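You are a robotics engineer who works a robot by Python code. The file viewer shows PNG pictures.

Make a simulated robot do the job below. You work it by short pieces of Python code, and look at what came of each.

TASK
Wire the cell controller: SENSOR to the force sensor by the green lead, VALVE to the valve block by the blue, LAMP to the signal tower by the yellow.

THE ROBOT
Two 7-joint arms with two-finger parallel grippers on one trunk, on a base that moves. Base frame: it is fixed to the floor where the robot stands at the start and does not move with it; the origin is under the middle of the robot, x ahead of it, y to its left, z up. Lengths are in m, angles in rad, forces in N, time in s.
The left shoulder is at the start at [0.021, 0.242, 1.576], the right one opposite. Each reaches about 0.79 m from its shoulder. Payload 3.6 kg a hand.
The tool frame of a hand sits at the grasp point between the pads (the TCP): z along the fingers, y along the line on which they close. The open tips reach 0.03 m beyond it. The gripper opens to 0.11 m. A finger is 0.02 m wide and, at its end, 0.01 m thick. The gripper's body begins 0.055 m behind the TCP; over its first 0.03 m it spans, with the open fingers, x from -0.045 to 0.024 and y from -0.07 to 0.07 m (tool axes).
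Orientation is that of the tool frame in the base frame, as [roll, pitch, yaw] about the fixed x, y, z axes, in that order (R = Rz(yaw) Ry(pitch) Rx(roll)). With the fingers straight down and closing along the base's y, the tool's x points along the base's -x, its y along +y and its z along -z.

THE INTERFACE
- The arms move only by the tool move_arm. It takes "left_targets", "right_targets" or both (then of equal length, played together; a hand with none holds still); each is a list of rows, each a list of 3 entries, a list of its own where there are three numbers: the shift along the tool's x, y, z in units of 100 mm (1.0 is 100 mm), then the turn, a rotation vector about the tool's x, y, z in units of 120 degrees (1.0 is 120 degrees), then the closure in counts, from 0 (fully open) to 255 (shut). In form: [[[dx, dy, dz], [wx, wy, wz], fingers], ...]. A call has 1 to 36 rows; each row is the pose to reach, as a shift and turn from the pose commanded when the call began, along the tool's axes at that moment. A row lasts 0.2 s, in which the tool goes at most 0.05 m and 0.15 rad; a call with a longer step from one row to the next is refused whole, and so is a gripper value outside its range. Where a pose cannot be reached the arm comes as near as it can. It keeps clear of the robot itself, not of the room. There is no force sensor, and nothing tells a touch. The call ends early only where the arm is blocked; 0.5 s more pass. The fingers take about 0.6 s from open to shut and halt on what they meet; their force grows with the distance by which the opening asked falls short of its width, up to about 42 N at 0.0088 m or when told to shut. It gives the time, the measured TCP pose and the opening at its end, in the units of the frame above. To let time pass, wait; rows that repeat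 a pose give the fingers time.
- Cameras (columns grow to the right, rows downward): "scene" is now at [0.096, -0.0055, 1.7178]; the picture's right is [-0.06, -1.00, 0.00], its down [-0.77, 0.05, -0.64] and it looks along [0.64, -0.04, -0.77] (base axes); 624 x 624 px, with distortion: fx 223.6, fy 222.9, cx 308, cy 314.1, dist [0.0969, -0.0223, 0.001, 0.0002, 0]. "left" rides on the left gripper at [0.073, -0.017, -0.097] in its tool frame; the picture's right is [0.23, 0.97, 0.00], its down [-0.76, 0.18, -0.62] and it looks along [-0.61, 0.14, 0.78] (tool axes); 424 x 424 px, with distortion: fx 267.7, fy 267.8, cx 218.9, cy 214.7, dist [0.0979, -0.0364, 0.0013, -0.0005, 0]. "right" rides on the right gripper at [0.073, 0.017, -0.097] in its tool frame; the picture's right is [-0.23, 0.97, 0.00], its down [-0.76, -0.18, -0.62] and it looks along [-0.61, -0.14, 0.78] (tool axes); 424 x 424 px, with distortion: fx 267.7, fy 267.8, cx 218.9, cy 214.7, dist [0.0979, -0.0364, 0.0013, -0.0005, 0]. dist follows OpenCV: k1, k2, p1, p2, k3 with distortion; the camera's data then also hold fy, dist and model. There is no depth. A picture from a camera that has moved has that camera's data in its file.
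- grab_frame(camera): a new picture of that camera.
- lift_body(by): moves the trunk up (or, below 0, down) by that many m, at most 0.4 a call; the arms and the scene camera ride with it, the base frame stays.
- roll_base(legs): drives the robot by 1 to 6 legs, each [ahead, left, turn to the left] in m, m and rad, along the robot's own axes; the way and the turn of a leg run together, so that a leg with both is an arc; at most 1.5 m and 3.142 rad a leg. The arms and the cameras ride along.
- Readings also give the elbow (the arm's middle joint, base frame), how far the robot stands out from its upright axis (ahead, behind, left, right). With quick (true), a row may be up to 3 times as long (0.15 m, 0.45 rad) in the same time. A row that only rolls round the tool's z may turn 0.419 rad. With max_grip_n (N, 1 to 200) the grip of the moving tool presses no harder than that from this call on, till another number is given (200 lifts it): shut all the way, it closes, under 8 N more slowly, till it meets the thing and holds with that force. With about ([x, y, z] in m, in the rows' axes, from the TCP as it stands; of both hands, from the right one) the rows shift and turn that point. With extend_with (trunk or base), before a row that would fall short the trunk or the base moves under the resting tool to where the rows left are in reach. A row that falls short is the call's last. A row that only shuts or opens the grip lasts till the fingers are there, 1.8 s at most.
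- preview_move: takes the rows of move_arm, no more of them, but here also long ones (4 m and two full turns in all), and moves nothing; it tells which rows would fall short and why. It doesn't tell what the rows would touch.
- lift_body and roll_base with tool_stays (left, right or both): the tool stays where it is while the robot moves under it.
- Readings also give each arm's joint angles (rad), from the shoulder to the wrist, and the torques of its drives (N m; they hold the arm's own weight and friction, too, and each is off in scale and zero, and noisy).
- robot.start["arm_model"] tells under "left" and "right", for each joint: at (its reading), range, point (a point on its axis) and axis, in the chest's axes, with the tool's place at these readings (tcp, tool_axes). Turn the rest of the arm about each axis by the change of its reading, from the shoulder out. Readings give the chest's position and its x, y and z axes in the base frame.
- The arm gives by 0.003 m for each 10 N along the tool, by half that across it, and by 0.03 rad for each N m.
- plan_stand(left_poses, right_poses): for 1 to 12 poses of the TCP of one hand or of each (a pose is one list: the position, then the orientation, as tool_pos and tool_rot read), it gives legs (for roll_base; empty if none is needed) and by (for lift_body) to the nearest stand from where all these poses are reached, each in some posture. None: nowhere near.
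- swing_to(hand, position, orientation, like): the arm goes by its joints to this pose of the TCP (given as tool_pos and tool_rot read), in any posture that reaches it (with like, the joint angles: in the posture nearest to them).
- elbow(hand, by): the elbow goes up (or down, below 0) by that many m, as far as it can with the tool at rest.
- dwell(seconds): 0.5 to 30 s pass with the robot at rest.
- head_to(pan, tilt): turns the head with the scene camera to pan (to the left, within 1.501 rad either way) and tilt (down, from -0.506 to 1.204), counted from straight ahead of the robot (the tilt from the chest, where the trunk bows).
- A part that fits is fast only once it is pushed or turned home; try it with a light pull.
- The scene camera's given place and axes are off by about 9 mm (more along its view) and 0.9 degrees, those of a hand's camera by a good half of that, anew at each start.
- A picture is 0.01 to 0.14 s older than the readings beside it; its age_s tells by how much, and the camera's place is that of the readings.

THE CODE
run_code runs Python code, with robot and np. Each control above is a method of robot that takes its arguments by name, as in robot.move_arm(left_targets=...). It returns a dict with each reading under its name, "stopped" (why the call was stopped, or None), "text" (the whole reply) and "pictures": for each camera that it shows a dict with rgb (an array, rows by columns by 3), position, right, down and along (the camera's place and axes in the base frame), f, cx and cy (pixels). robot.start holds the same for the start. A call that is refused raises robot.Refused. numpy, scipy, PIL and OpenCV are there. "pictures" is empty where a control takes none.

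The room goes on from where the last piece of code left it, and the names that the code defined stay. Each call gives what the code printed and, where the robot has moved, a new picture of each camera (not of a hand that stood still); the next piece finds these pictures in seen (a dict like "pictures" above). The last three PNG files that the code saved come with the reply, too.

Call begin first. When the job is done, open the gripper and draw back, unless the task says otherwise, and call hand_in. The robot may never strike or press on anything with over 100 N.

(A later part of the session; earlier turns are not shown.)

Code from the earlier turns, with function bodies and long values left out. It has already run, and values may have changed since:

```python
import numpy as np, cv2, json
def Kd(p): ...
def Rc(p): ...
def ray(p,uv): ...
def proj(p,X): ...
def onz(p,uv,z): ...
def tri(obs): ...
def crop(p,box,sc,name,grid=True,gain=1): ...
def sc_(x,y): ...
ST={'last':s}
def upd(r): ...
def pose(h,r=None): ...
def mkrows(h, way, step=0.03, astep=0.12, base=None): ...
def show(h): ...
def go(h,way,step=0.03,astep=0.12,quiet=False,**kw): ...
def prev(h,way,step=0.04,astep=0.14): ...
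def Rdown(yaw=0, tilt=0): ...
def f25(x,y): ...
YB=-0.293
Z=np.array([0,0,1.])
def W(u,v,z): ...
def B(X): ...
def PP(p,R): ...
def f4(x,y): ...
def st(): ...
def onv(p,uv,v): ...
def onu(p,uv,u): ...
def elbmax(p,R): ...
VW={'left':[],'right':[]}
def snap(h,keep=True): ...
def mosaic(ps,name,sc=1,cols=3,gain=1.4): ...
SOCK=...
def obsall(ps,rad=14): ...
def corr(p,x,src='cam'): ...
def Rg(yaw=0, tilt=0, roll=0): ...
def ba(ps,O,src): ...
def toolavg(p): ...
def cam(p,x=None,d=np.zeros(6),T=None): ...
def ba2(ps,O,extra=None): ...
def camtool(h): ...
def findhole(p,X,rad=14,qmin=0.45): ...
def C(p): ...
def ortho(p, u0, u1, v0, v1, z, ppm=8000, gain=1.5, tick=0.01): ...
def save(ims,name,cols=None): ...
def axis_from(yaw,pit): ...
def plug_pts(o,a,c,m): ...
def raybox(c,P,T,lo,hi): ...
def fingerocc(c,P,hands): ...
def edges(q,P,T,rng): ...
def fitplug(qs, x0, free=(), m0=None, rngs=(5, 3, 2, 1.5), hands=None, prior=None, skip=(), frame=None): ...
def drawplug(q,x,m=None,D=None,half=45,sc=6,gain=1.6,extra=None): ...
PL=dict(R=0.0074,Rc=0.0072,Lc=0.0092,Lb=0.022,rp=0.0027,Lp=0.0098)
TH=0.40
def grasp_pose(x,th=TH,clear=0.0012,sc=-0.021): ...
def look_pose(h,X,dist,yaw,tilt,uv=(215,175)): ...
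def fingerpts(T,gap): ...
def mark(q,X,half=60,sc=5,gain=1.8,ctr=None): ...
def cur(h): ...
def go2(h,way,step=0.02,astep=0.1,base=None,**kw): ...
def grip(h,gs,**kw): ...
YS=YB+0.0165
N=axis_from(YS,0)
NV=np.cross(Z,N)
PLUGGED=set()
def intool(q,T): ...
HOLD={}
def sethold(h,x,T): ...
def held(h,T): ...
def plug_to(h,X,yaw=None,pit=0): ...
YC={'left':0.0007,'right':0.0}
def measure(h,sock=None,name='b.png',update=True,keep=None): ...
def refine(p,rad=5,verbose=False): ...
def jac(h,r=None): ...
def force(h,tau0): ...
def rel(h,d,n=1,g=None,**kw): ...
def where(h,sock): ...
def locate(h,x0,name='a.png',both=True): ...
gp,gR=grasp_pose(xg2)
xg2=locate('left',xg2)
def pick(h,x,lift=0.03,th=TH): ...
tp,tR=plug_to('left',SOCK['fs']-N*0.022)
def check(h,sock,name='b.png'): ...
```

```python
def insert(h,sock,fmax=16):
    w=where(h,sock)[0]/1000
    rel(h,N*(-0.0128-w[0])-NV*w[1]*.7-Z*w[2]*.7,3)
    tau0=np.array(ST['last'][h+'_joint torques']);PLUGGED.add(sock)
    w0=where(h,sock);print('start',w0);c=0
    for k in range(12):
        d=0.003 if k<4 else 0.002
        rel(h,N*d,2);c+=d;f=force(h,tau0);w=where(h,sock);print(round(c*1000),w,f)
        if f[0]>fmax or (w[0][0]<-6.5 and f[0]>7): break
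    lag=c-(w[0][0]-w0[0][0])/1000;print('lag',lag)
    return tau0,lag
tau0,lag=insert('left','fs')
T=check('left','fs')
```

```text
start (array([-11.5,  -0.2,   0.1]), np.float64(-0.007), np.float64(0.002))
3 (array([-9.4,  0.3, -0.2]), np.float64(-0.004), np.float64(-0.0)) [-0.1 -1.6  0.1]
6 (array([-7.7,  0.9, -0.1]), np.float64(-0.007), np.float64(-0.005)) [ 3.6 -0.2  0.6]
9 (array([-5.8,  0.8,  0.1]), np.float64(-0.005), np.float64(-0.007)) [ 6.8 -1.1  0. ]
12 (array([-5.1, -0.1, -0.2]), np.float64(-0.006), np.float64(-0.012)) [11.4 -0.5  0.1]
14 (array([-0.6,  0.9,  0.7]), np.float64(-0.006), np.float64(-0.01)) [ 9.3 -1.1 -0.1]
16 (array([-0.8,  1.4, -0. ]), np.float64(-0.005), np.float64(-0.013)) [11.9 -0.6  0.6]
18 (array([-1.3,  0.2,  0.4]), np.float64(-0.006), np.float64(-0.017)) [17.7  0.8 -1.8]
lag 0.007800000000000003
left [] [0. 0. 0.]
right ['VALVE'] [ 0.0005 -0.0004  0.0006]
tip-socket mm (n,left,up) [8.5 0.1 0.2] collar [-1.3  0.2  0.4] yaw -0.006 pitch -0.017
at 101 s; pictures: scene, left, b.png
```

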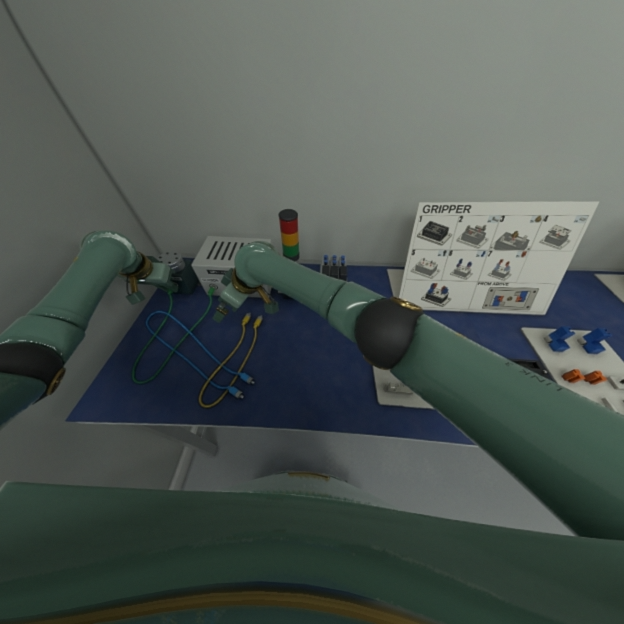

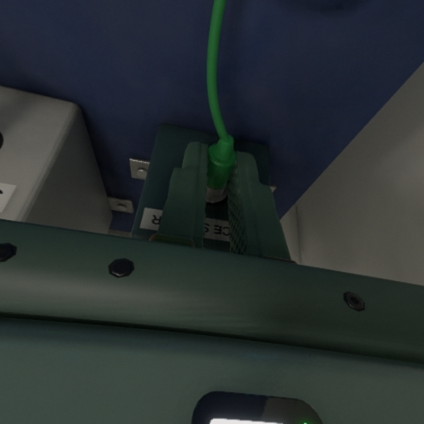

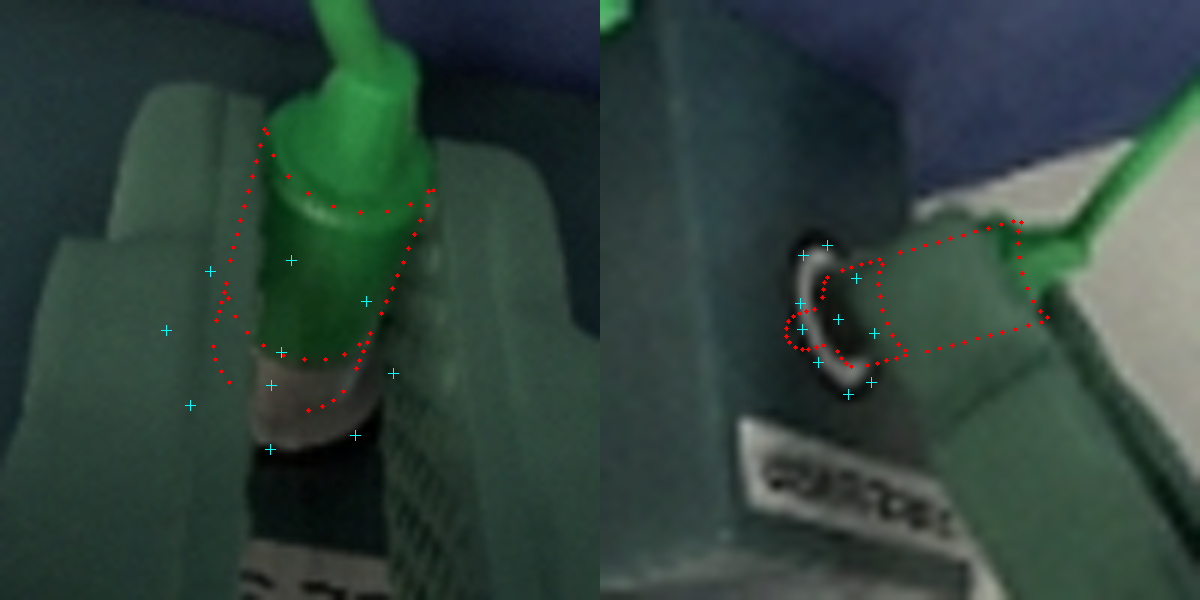

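```python
def finish(h,sock,tau0,lag,op=180):
    rel(h,-N*(lag+0.002),4);print('pull',where(h,sock),force(h,tau0))
    rel(h,N*0.008,4);print('push',where(h,sock),force(h,tau0))
    rel(h,-N*0.005,3);print('rest',where(h,sock),force(h,tau0))
    grip(h,[215,200,op,op])
    T=cur(h);go2(h,[(T[0]+T[1].apply([0,0,-0.045]),T[1])],step=0.015,base=T)
def seated(sock,hs=('left','right'),name='b.png'):
    qs=[refine(snap(h)) for h in hs]
    x,m,D,e=fitplug(qs,np.r_[SOCK[sock],YS,0],skip=(4,5),rngs=(3,2,1.5),prior=[.003,.003,.0005,.01,.01],hands=[(q['T'],q['gap']) for q in qs]);d=x[:3]-SOCK[sock]
    print(sock,'collar mm',np.round(np.array([d@N,d@NV,d[2]])*1000,1),round(x[3]-YS,3),round(x[4],3),round(e,2))
    save([drawplug(q,x,None,d,half=hf,sc=300//hf,gain=2) for q,d,hf in zip(qs,D,(50,30))],name)
finish('left','fs',tau0,lag)
go2('left',[(W(0.80,0.23,0.98),Rg(0,0.4),60)])
seated('fs');st()
```

```text
pull (array([-0.8, -0.1, -0. ]), np.float64(-0.002), np.float64(0.004)) [-3.3 -3.8  0.1]
push (array([-0.8,  0.1, -0.4]), np.float64(-0.002), np.float64(-0.007)) [10.2 -0.9 -0.6]
rest (array([-0.9, -0.2,  0.5]), np.float64(0.001), np.float64(-0.0)) [ 2.3 -2.7 -0.6]
gap 0.0328 [13.72, 7.75, 4.97, 4.36, 0.39, 0.34, -0.39]
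fs collar mm [-0.5 -0.4 -0.3] -0.001 0.012 0.34
left B [0.8028 0.2296 0.9804] elbowB [0.448  0.2563 1.09  ] q [0.553, 0.689, -0.236, 1.539, 1.246, -1.789, 0.721] gap 0.0839
right B [0.7734 0.0496 0.9754] elbowB [ 0.5612 -0.2753  1.1747] q [1.164, -0.391, -1.257, 0.625, 1.408, -1.073, -0.063] gap 0.1102
base [ 0.2642 -0.1782] -0.29 out [0.579, 0.316, 0.506, 0.311] chest [ 0.2898 -0.1789  1.2952]
at 108 s; pictures: scene, left, b.png
```

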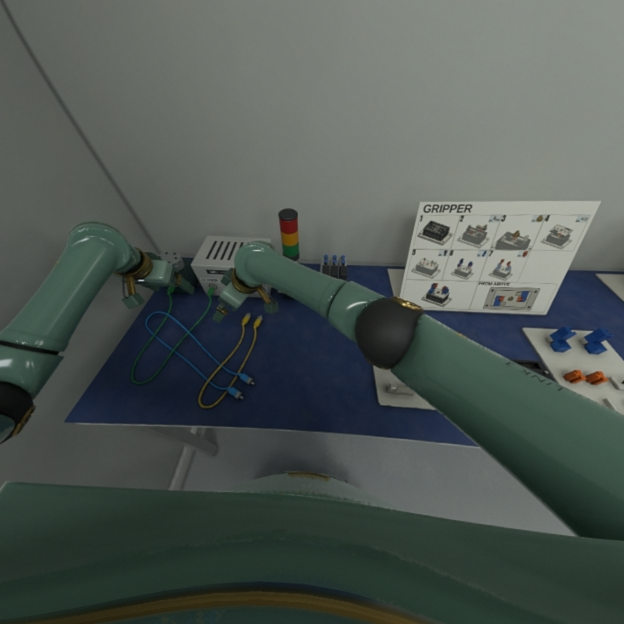

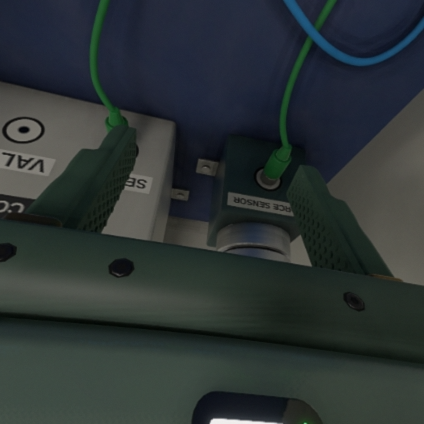

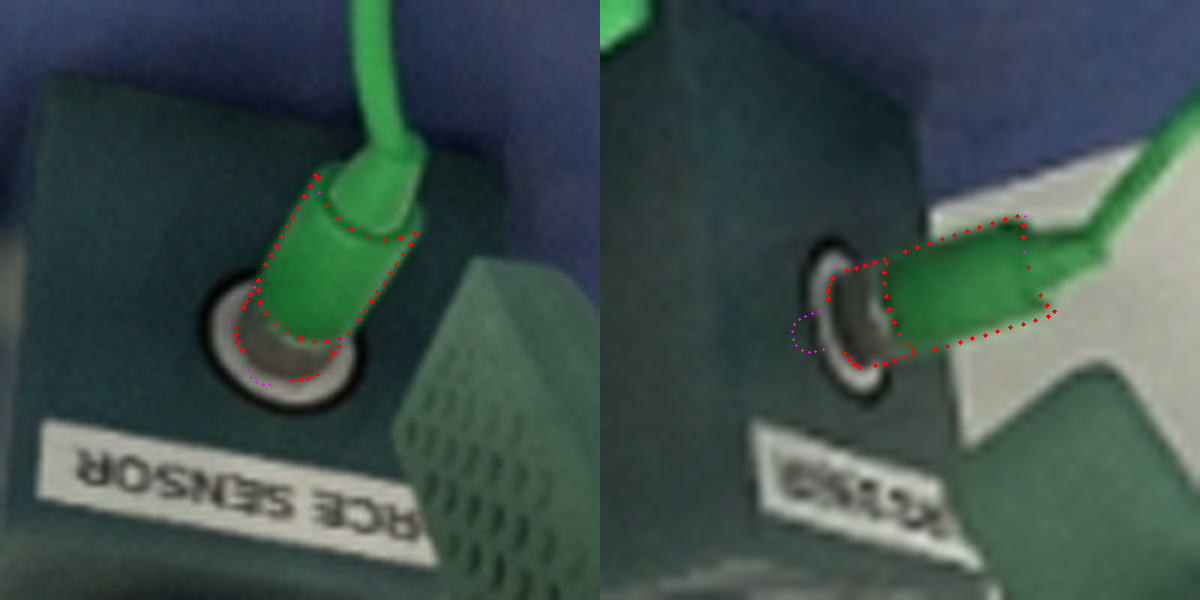

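```python
go2('left',[(W(0.80,0.24,1.03),Rg(0,0.45))])
SV=[]
for v in [(W(0.66,0.05,1.03),Rg(1.4,0.0)),(W(0.66,-0.08,1.03),Rg(1.4,-0.1))]:
    prev('right',[v]);go('right',[v]);SV.append(C(snap('right')))
save([ortho(q,0.47,0.90,-0.12,0.37,0.863,1700,tick=0.05) for q in SV],'a.png')
crop(SV[0],(100,20,380,260),4,'b.png',gain=1.6);
```

```text
right hand would fall short: row 3, 4, 5 (row 3: joint 2 at its end (1 is at the shoulder); short by 0.026 m and 0.122 rad; no clear posture reaches the last pose from here; it does with the base 0.071 m ahead and 0.071 to the left; it does with the tool turned by [0.227, -0.122, 0.0] rad about the base axes; with extend_with the robot looks for a place from which the rows are in reach)
right [ 0.7138 -0.1646  0.9972] [-3.132  0.38  -2.13 ] gap 0.1102 q [1.328, -0.412, -1.539, 0.73, 1.672, -1.279, 0.192] elb [0.4694, -0.4217, 1.2119]
every row is in reach
right [ 0.6114 -0.2694  1.0293] [-3.141 -0.101 -2.031] gap 0.1102 q [1.569, -0.155, -1.728, 1.321, 2.121, -1.827, 0.658] elb [0.4888, -0.506, 1.2669]
at 112 s; pictures: scene, right, left, a.png, b.png
```

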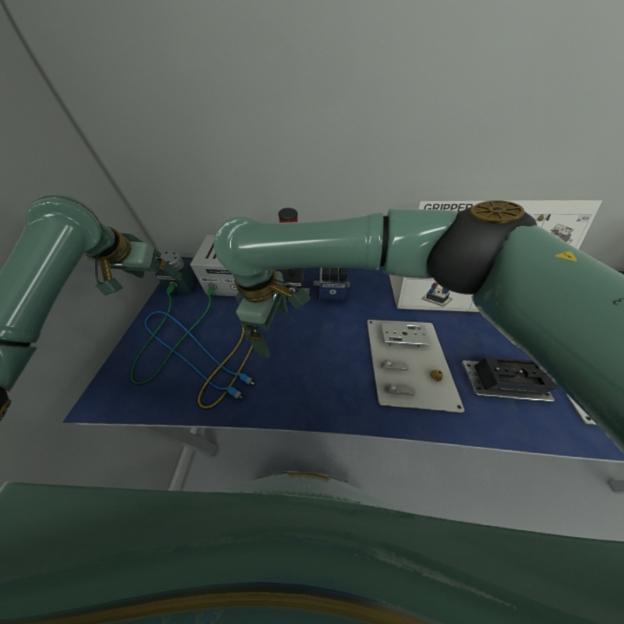

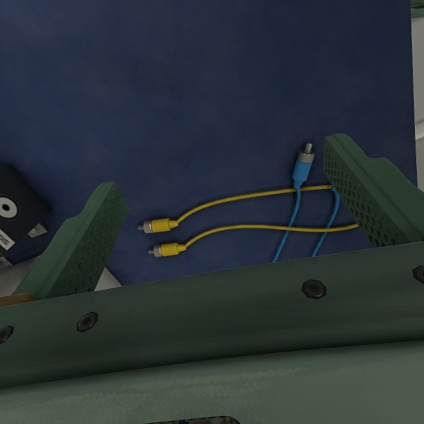

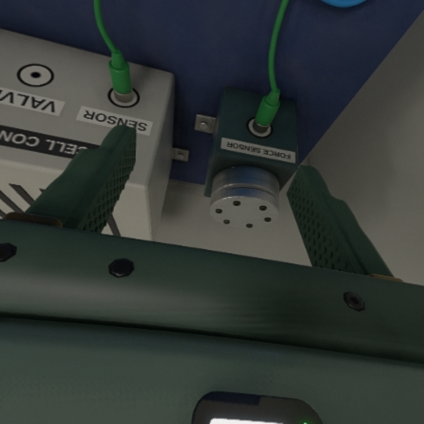

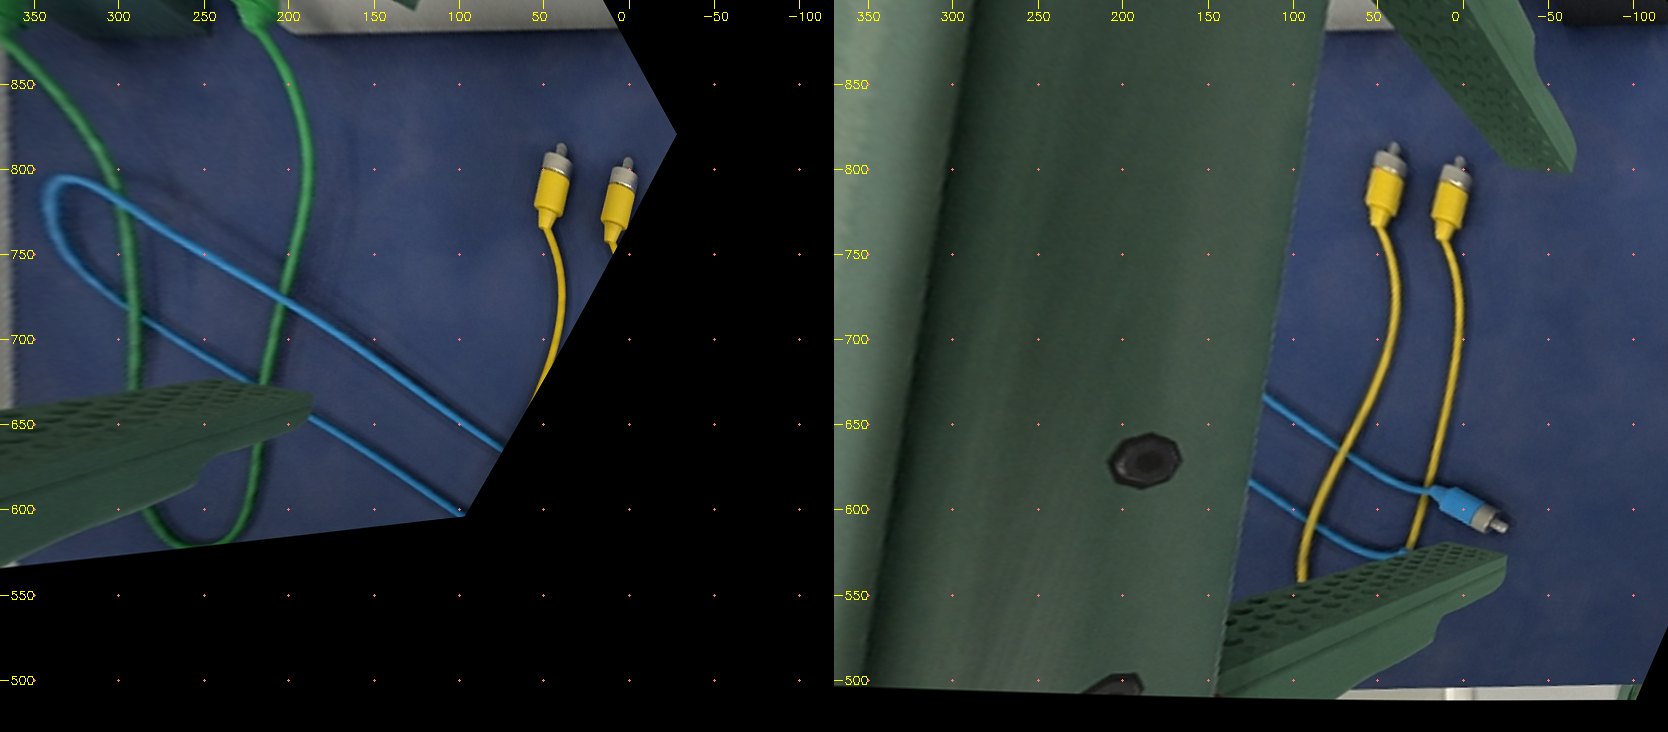

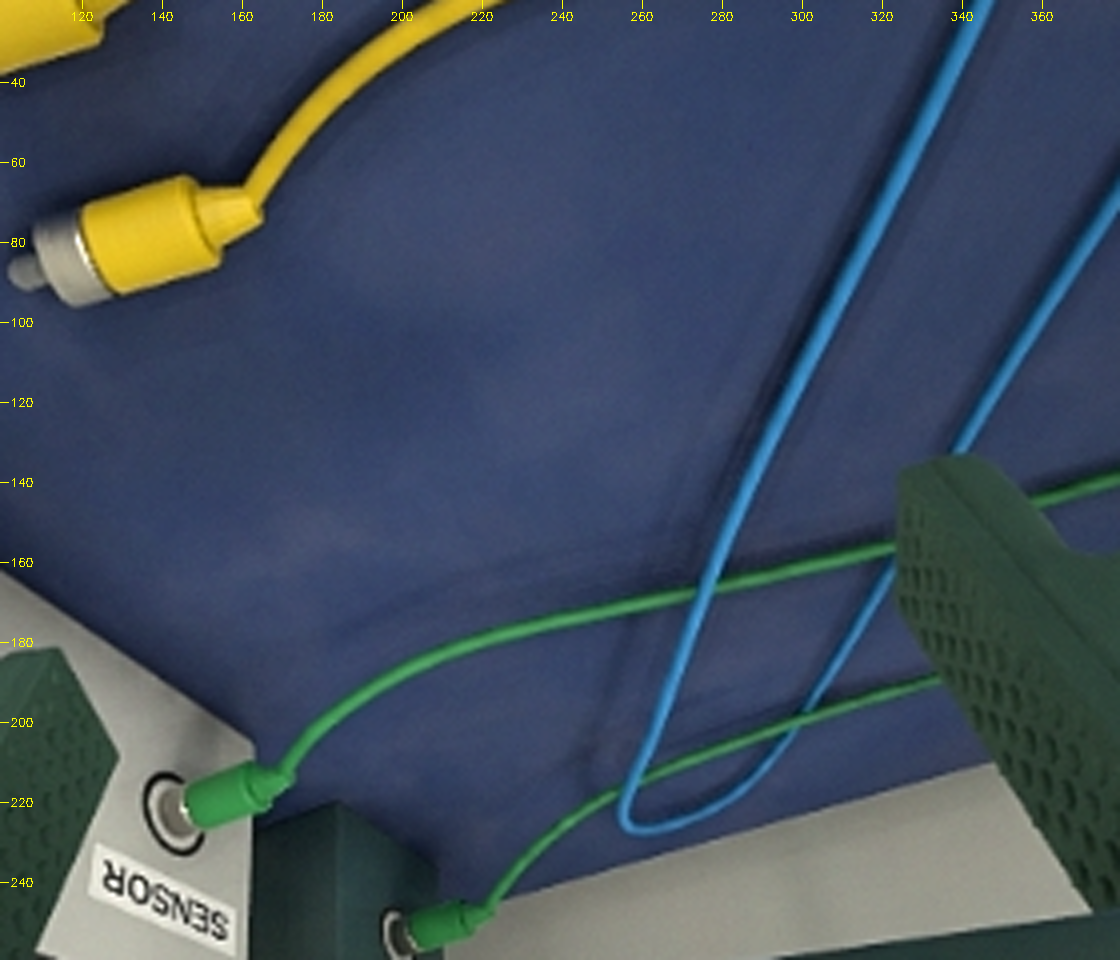

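```python
go('right',[(W(0.68,-0.42,1.05),Rg(0.9,0.3))])
q=SV[1]
def fit0(qs,u,v,yaw,rngs=(6,4,3,2,1.5)):
    x,m,D,e=fitplug(qs,np.r_[W(u,v,0.8683),YB+yaw,0],prior=[.01,.01,.0003,.3,.01],rngs=rngs);print(B(x[:3]),round(x[3]-YB,3),round(x[4],3),round(e,2));return x,D
xy1,D1=fit0([C(VW['left'][i]) for i in(5,6,8,11,12)]+SV,0.806,0.041,-0.17)
xy2,D2=fit0([C(VW['left'][i]) for i in(5,6,8,11)]+SV,0.798,0.003,-0.17)
xA,D3=fit0([q],0.594,-0.017,-2.1)
save([drawplug(q,x,half=25,sc=8) for x in(xy1,xy2,xA)],'a.png')
gp,gR=grasp_pose(xy1)
go2('left',[(W(0.79,0.12,1.0),Rg(-0.1,0.4),180),(gp+[0,0,0.06],gR),(gp+[0,0,0.03],gR)]);st()
xy1=locate('left',xy1,'b.png',both=False)
wayY=[(W(0.74,0.05,0.98),Rg(-0.2,0.4)),(W(0.62,0.02,1.06),Rg(-0.7,0.4)),(W(0.55,-0.08,1.03),Rg(-1.3,0.4)),(W(0.545,-0.16,0.95),Rg(-1.3,0.4)),(W(0.56,-0.18,0.895),Rg(-1.1,0.4))]
prev('left',wayY);print([elbmax(*w) for w in wayY])
```

```text
right [ 0.5283 -0.5984  1.0494] [ 3.14   0.301 -2.533] gap 0.1102 q [1.48, 1.133, -1.592, 2.131, 1.784, -1.381, 0.508] elb [0.2424, -0.7954, 1.2662]
[0.8035 0.0395 0.868 ] -0.22 -0.027 0.39
[0.7947 0.0007 0.8682] -0.22 -0.029 0.27
[ 0.5935 -0.0202  0.8683] -2.058 0.019 0.16
left B [0.773  0.0436 0.9236] elbowB [0.4496 0.1936 1.0459] q [0.496, 0.475, -0.527, 1.709, 1.033, -1.751, 0.862] gap 0.0322
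right B [ 0.6784 -0.4205  1.0496] elbowB [ 0.4661 -0.6921  1.2665] q [1.473, 1.129, -1.593, 2.128, 1.777, -1.377, 0.506] gap 0.1102
base [ 0.2642 -0.1782] -0.29 out [0.535, 0.316, 0.447, 0.576] chest [ 0.2894 -0.1793  1.2952]
plug [0.8019 0.0397 0.8701] -0.217 -0.017 e 0.26
every row is in reach
[(0.295, 0.385, 0.065), (0.336, 0.261, 0.068), (0.28, 0.249, -0.009), (0.2, 0.313, -0.089), (0.174, 0.359, -0.114)]
at 118 s; pictures: scene, right, left, a.png, b.png
```

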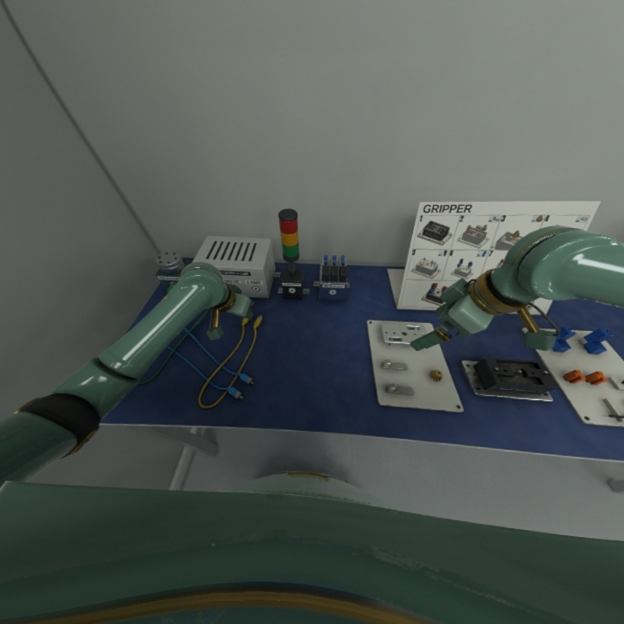

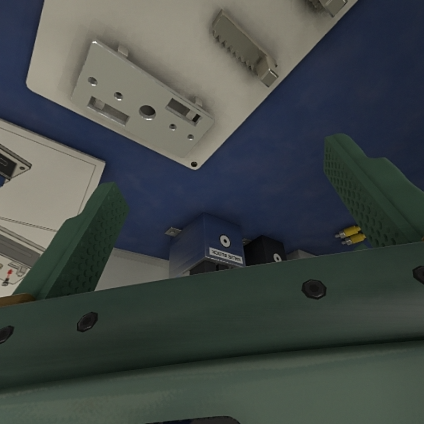

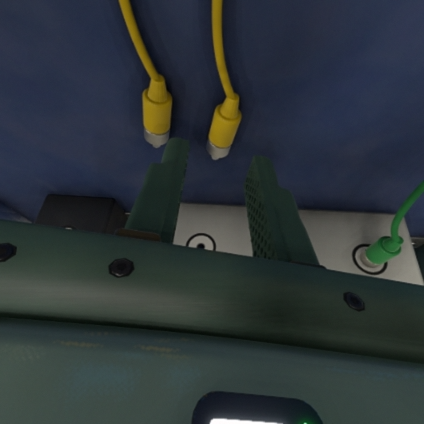

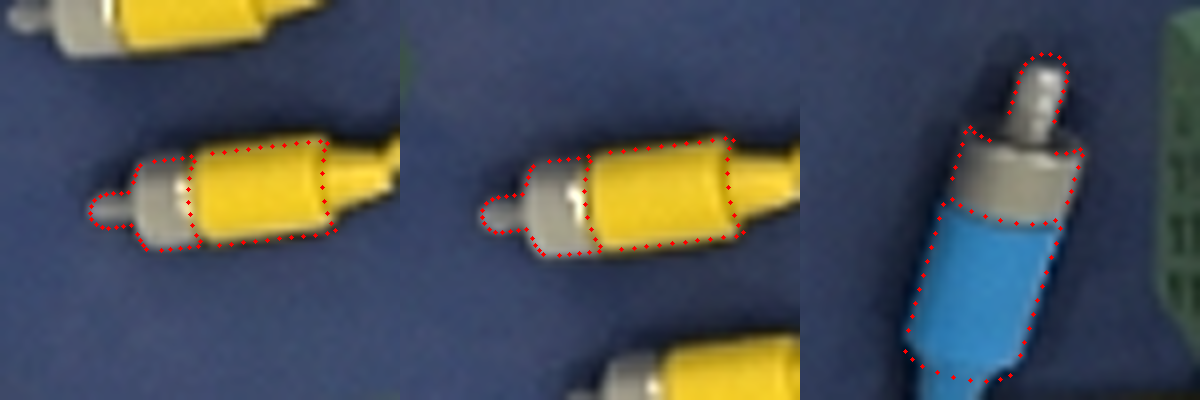

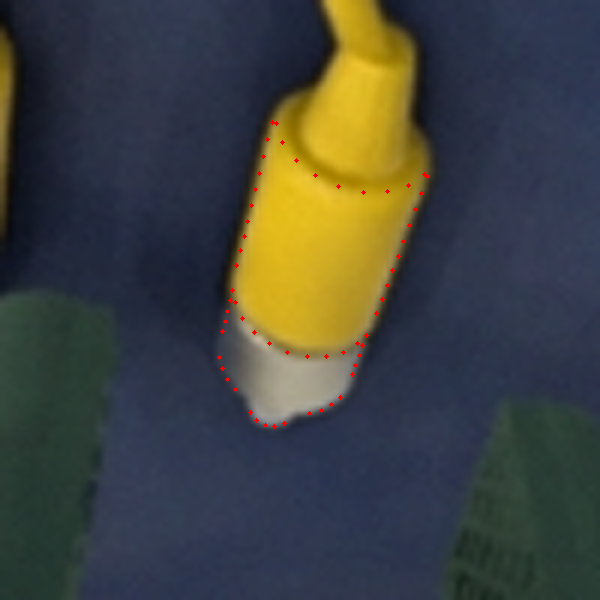

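```python
xy1[:3]=W(0.8031,0.0396,0.8683)
pick('left',xy1)
go2('left',wayY[:1]);st()
go2('left',[(W(0.64,0.0,1.04),Rg(-0.6,0.4))]);st()
```

```text
at [ 0.0002 -0.0008 -0.0001] [ 0.0023 -0.003   0.0004]
gap 0.0136 [11.2, 3.65, 5.52, 3.9, 0.12, 0.3, -0.39]
expected [array([-0.0165,  0.0007,  0.0344]), array([-0.92  ,  0.    ,  0.3919])]
left B [0.7406 0.0501 0.9823] elbowB [0.4443 0.2135 1.0565] q [0.48, 0.541, -0.463, 1.955, 1.234, -2.033, 1.084] gap 0.0135
right B [ 0.6785 -0.4206  1.0495] elbowB [ 0.4704 -0.6889  1.2681] q [1.475, 1.129, -1.593, 2.128, 1.777, -1.377, 0.506] gap 0.1102
base [ 0.2642 -0.1782] -0.29 out [0.5, 0.316, 0.466, 0.576] chest [ 0.2896 -0.1794  1.295 ]
left B [0.639  0.0005 1.0394] elbowB [0.4259 0.2474 1.0723] q [0.466, 0.674, -0.525, 2.368, 1.604, -2.229, 1.164] gap 0.0135
right B [ 0.6784 -0.4205  1.0497] elbowB [ 0.4704 -0.6889  1.2681] q [1.475, 1.129, -1.593, 2.128, 1.777, -1.377, 0.506] gap 0.1102
base [ 0.2642 -0.1782] -0.29 out [0.476, 0.316, 0.5, 0.576] chest [ 0.2894 -0.1793  1.295 ]
at 125 s; pictures: scene, left
```

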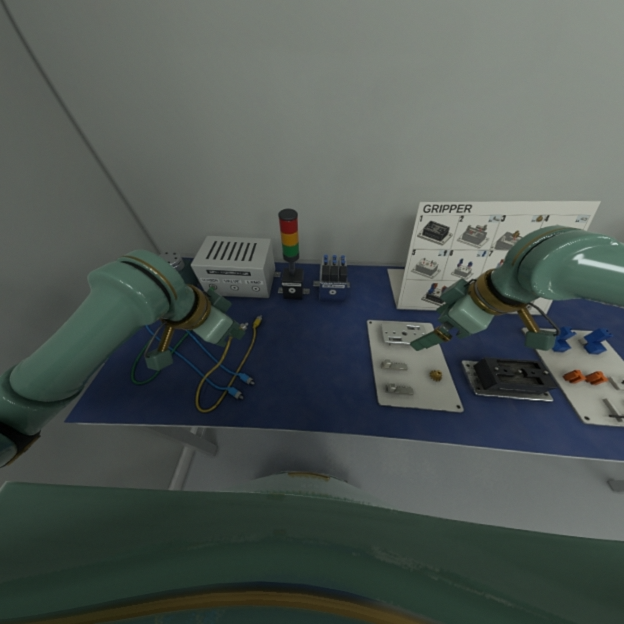

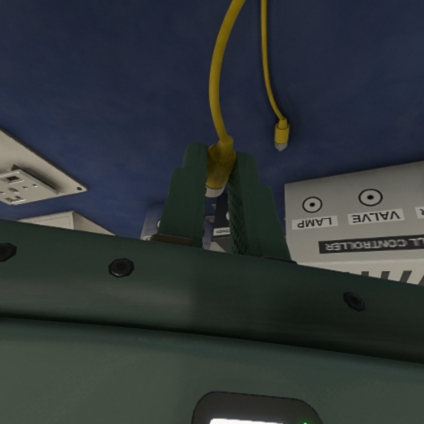

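```python
go2('left',[(W(0.56,-0.09,1.04),Rg(-1.2,0.4))]);st()
a=robot.grab_frame(camera='scene')['pictures']['scene']
go2('left',[(W(0.535,-0.16,0.96),Rg(-1.4,0.4))]);st()
b=robot.grab_frame(camera='scene')['pictures']['scene']
save([crop(p,(150,280,380,450),3.5,None,gain=1.6) for p in(a,b)],'a.png')
```

```text
left B [ 0.562  -0.091   1.0395] elbowB [0.4527 0.2048 1.0565] q [0.531, 0.536, -0.763, 2.47, 1.731, -2.306, 0.941] gap 0.0135
right B [ 0.6784 -0.4205  1.0496] elbowB [ 0.4656 -0.6901  1.268 ] q [1.473, 1.129, -1.593, 2.128, 1.777, -1.377, 0.506] gap 0.1102
base [ 0.2642 -0.1782] -0.29 out [0.476, 0.316, 0.458, 0.576] chest [ 0.2894 -0.1795  1.2953]
left B [ 0.5341 -0.1602  0.9585] elbowB [0.395  0.1344 1.0014] q [0.297, 0.314, -0.88, 2.276, 1.321, -2.173, 0.52] gap 0.0135
right B [ 0.6783 -0.4204  1.0498] elbowB [ 0.4642 -0.6894  1.2664] q [1.475, 1.129, -1.593, 2.128, 1.777, -1.377, 0.506] gap 0.1102
base [ 0.2642 -0.1782] -0.29 out [0.476, 0.316, 0.39, 0.576] chest [ 0.2893 -0.1793  1.2951]
at 128 s; pictures: scene, left, a.png
```

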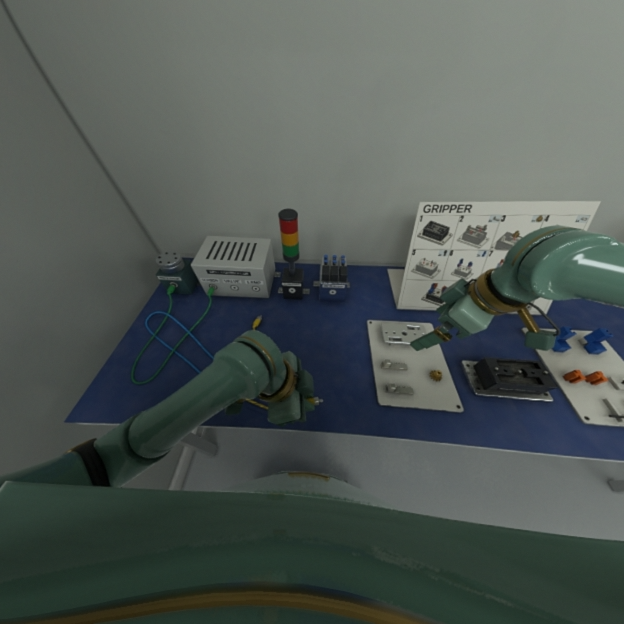

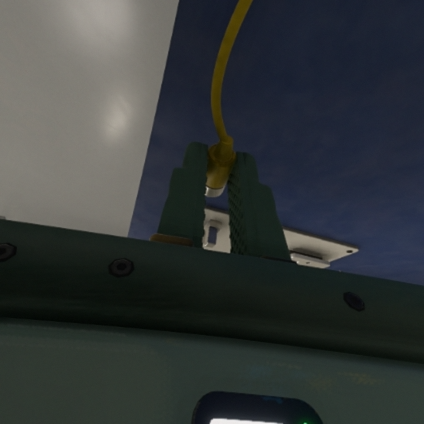

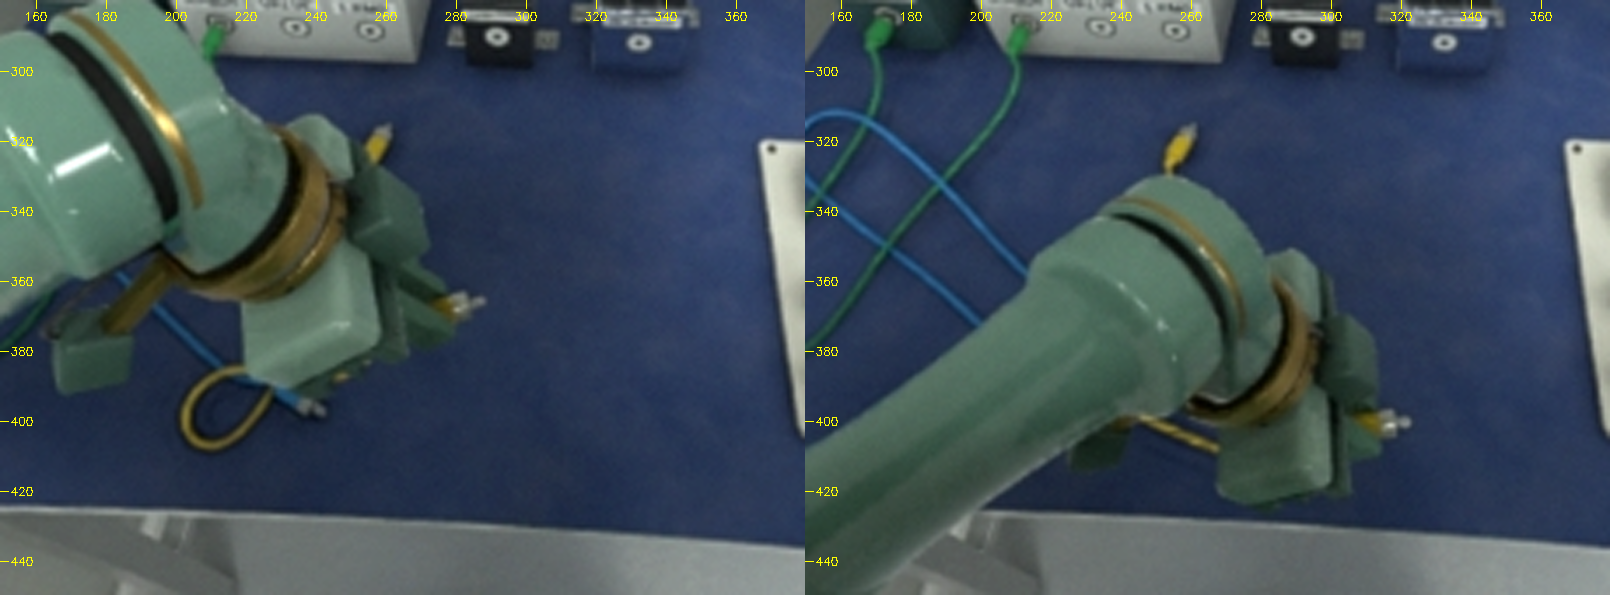

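```python
op,oR=look_pose('right',W(0.57,0.0,0.87),0.36,2.0,0.5,uv=(215,150));print(B(op))
prev('right',[(op,oR)])
go2('right',[(op,oR)],step=0.03);st()
pr=C(snap('right'));crop(pr,(100,60,360,260),4.5,'a.png',gain=1.8);
```

```text
[ 0.6246 -0.1661  1.0344]
every row is in reach
left B [ 0.5341 -0.1602  0.9588] elbowB [0.395  0.1344 1.0014] q [0.297, 0.316, -0.878, 2.276, 1.323, -2.173, 0.52] gap 0.0135
right B [ 0.6261 -0.1666  1.0351] elbowB [ 0.5921 -0.5305  1.2086] q [1.344, 0.445, -1.522, 1.862, 1.979, -1.379, -0.26] gap 0.1102
base [ 0.2642 -0.1782] -0.29 out [0.453, 0.316, 0.39, 0.407] chest [ 0.2893 -0.1795  1.2951]
at 131 s; pictures: scene, right, a.png
```

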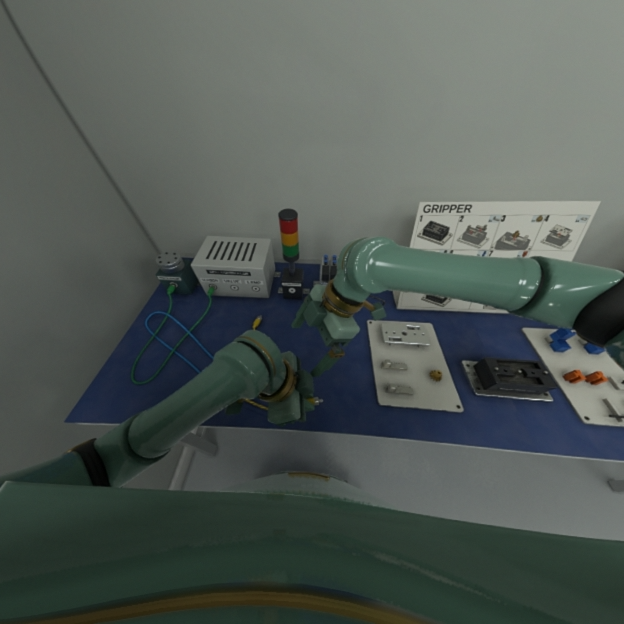

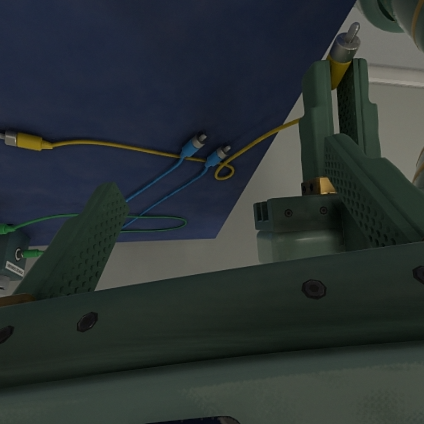

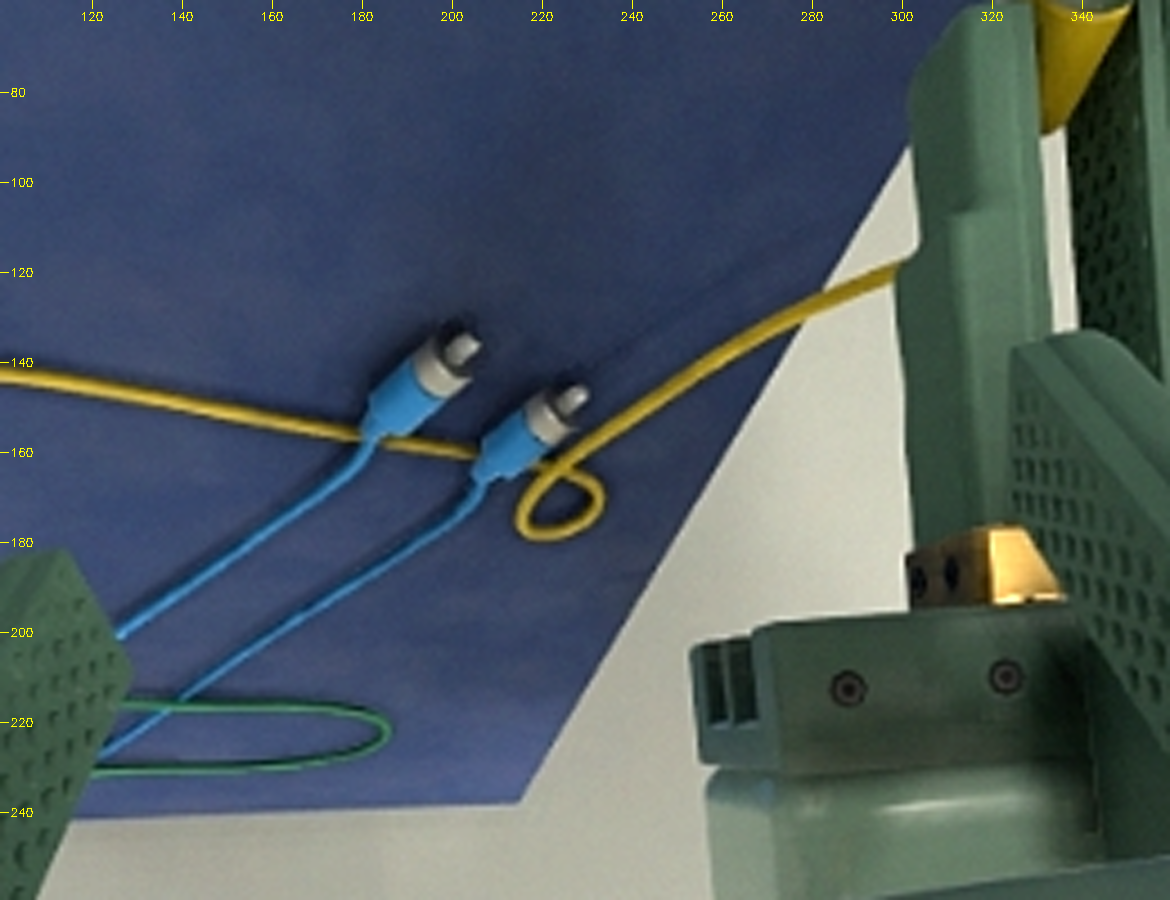

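```python
T=cur('right');go2('right',[(T[0]+W(0.05,-0.08,0.02),T[1])])
tp,tR=plug_to('left',W(0.535,-0.205,0.8690),yaw=YB-1.35)
print(B(tp))
go2('left',[(tp+[0,0,0.02],tR),(tp+[0,0,0.003],tR)],step=0.012)
go2('left',[(tp,tR)]);st()
pr=C(snap('right'));crop(pr,(120,40,400,260),4,'a.png',gain=1.8);
```

```text
[ 0.528  -0.1771  0.8942]
left B [ 0.5289 -0.176   0.8938] elbowB [0.3625 0.1293 0.9935] q [0.188, 0.295, -0.927, 2.115, 1.014, -1.89, 0.319] gap 0.0135
right B [ 0.6757 -0.2463  1.055 ] elbowB [ 0.5718 -0.5798  1.2293] q [1.377, 0.625, -1.459, 1.792, 2.175, -1.492, -0.473] gap 0.1102
base [ 0.2642 -0.1782] -0.29 out [0.504, 0.316, 0.379, 0.466] chest [ 0.2894 -0.1793  1.295 ]
at 136 s; pictures: scene, right, left, a.png
```

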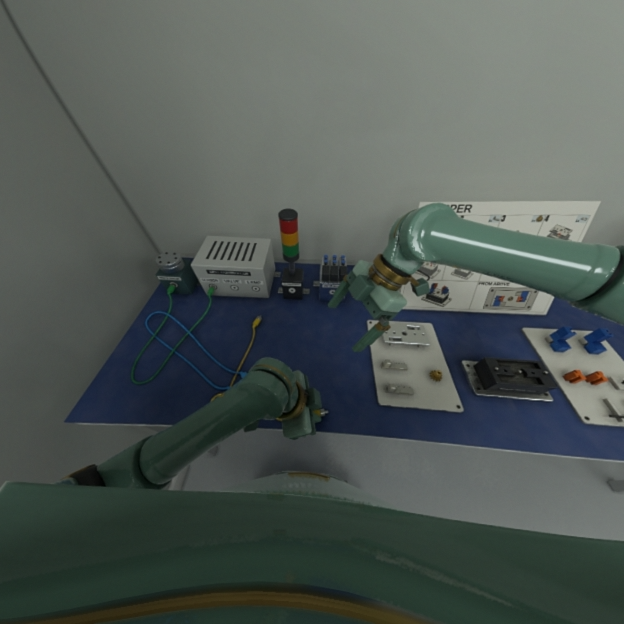

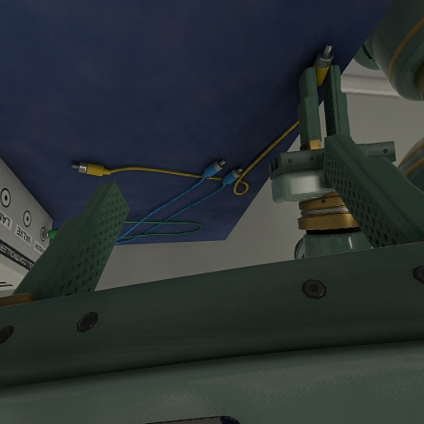

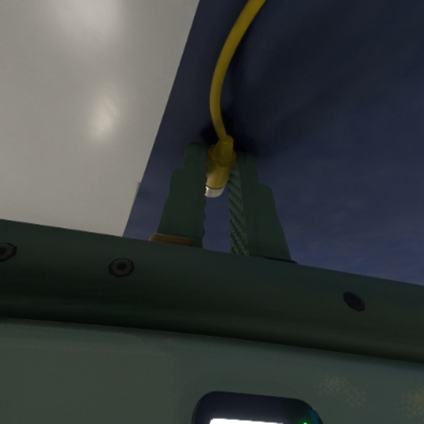

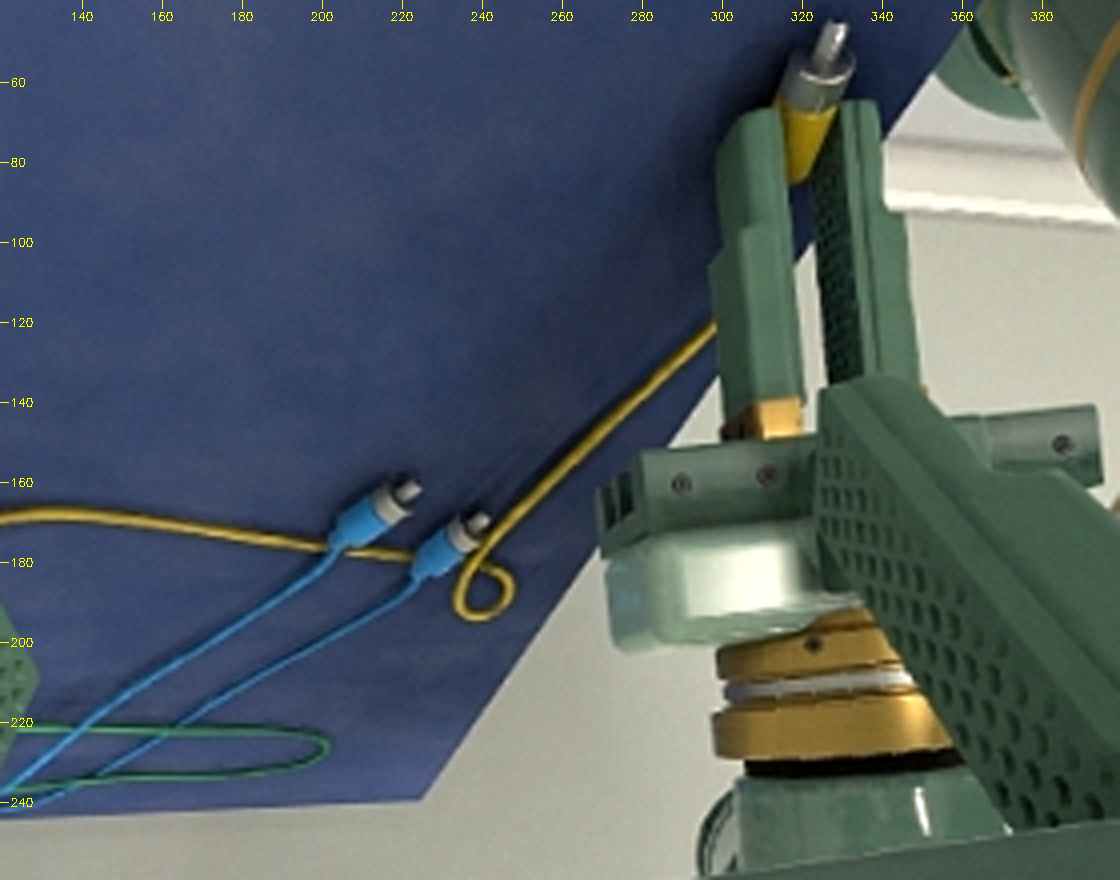

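```python
grip('left',[220,205,205,180,180])
rel('left',Z*0.05,4)
xy1=locate('left',np.r_[W(0.535,-0.205,0.8683),YB-1.35,0],'b.png',both=False)
gp,gR=grasp_pose(xA);print(B(gp),elbmax(gp,gR),elbmax(gp+[0,0,.06],gR))
way=[(W(0.55,-0.12,0.97),Rg(-1.5,0.4)),(gp+[0,0,0.07],gR)]
prev('left',way)
```

```text
gap 0.0327 [5.2, -1.75, 3.15, 4.66, 0.42, 0.46, -0.36]
plug [ 0.5358 -0.2064  0.8685] -1.475 -0.073 e 0.32
[0.6071 0.0055 0.8937] (0.291, 0.402, 0.071) (0.303, 0.372, 0.071)
every row is in reach
at 138 s; pictures: scene, left, b.png
```

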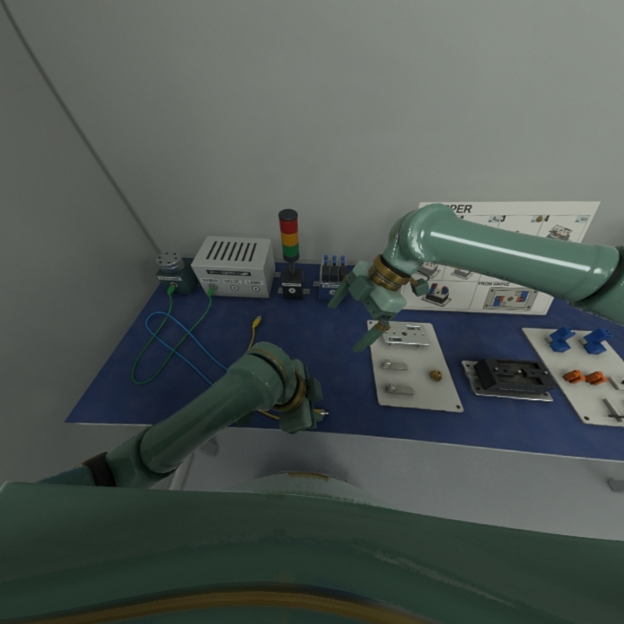

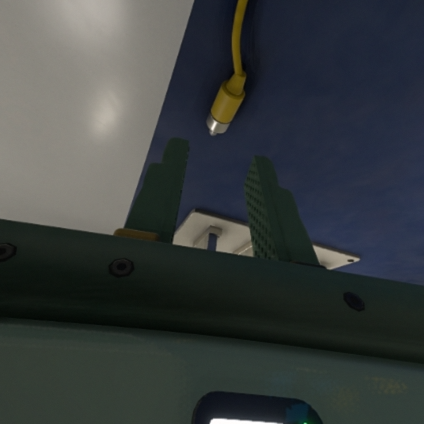

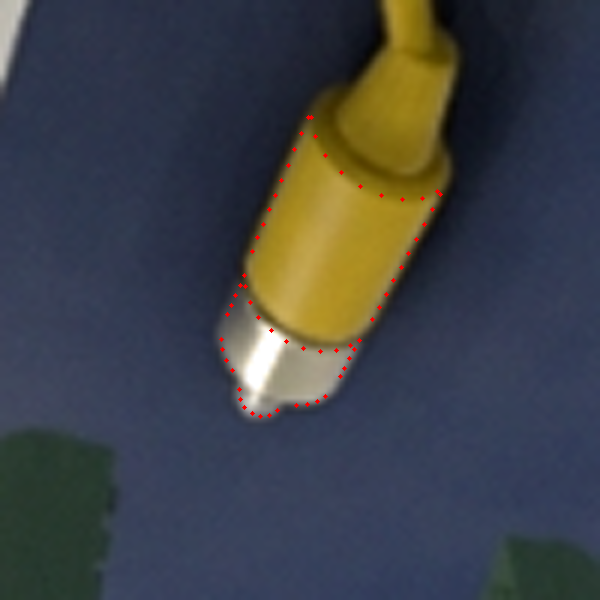

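```python
go2('left',way[:1]);st()
go2('left',way[1:]);st()
ql=C(snap('left'))
save([ortho(ql,0.50,0.66,-0.06,0.10,0.866,5000)],'a.png')
xA=locate('left',xA,'b.png')
```

```text
left B [ 0.5509 -0.1208  0.969 ] elbowB [0.4002 0.1723 1.0165] q [0.323, 0.417, -0.761, 2.293, 1.501, -2.173, 0.372] gap 0.0327
right B [ 0.6758 -0.2464  1.0551] elbowB [ 0.5718 -0.5798  1.2293] q [1.377, 0.627, -1.459, 1.792, 2.175, -1.492, -0.473] gap 0.1102
base [ 0.2641 -0.1782] -0.29 out [0.504, 0.316, 0.422, 0.466] chest [ 0.2893 -0.1794  1.2949]
left B [0.6084 0.0045 0.9631] elbowB [0.4195 0.2418 1.0658] q [0.429, 0.667, -0.55, 2.03, 1.984, -2.222, -0.417] gap 0.0327
right B [ 0.6759 -0.2462  1.0549] elbowB [ 0.5718 -0.5798  1.2293] q [1.375, 0.625, -1.459, 1.792, 2.173, -1.492, -0.473] gap 0.1102
base [ 0.2642 -0.1782] -0.29 out [0.504, 0.316, 0.499, 0.466] chest [ 0.2896 -0.1791  1.2951]
plug [ 0.5969 -0.02    0.8689] -2.114 -0.0 e 0.31
at 141 s; pictures: scene, left, a.png, b.png
```

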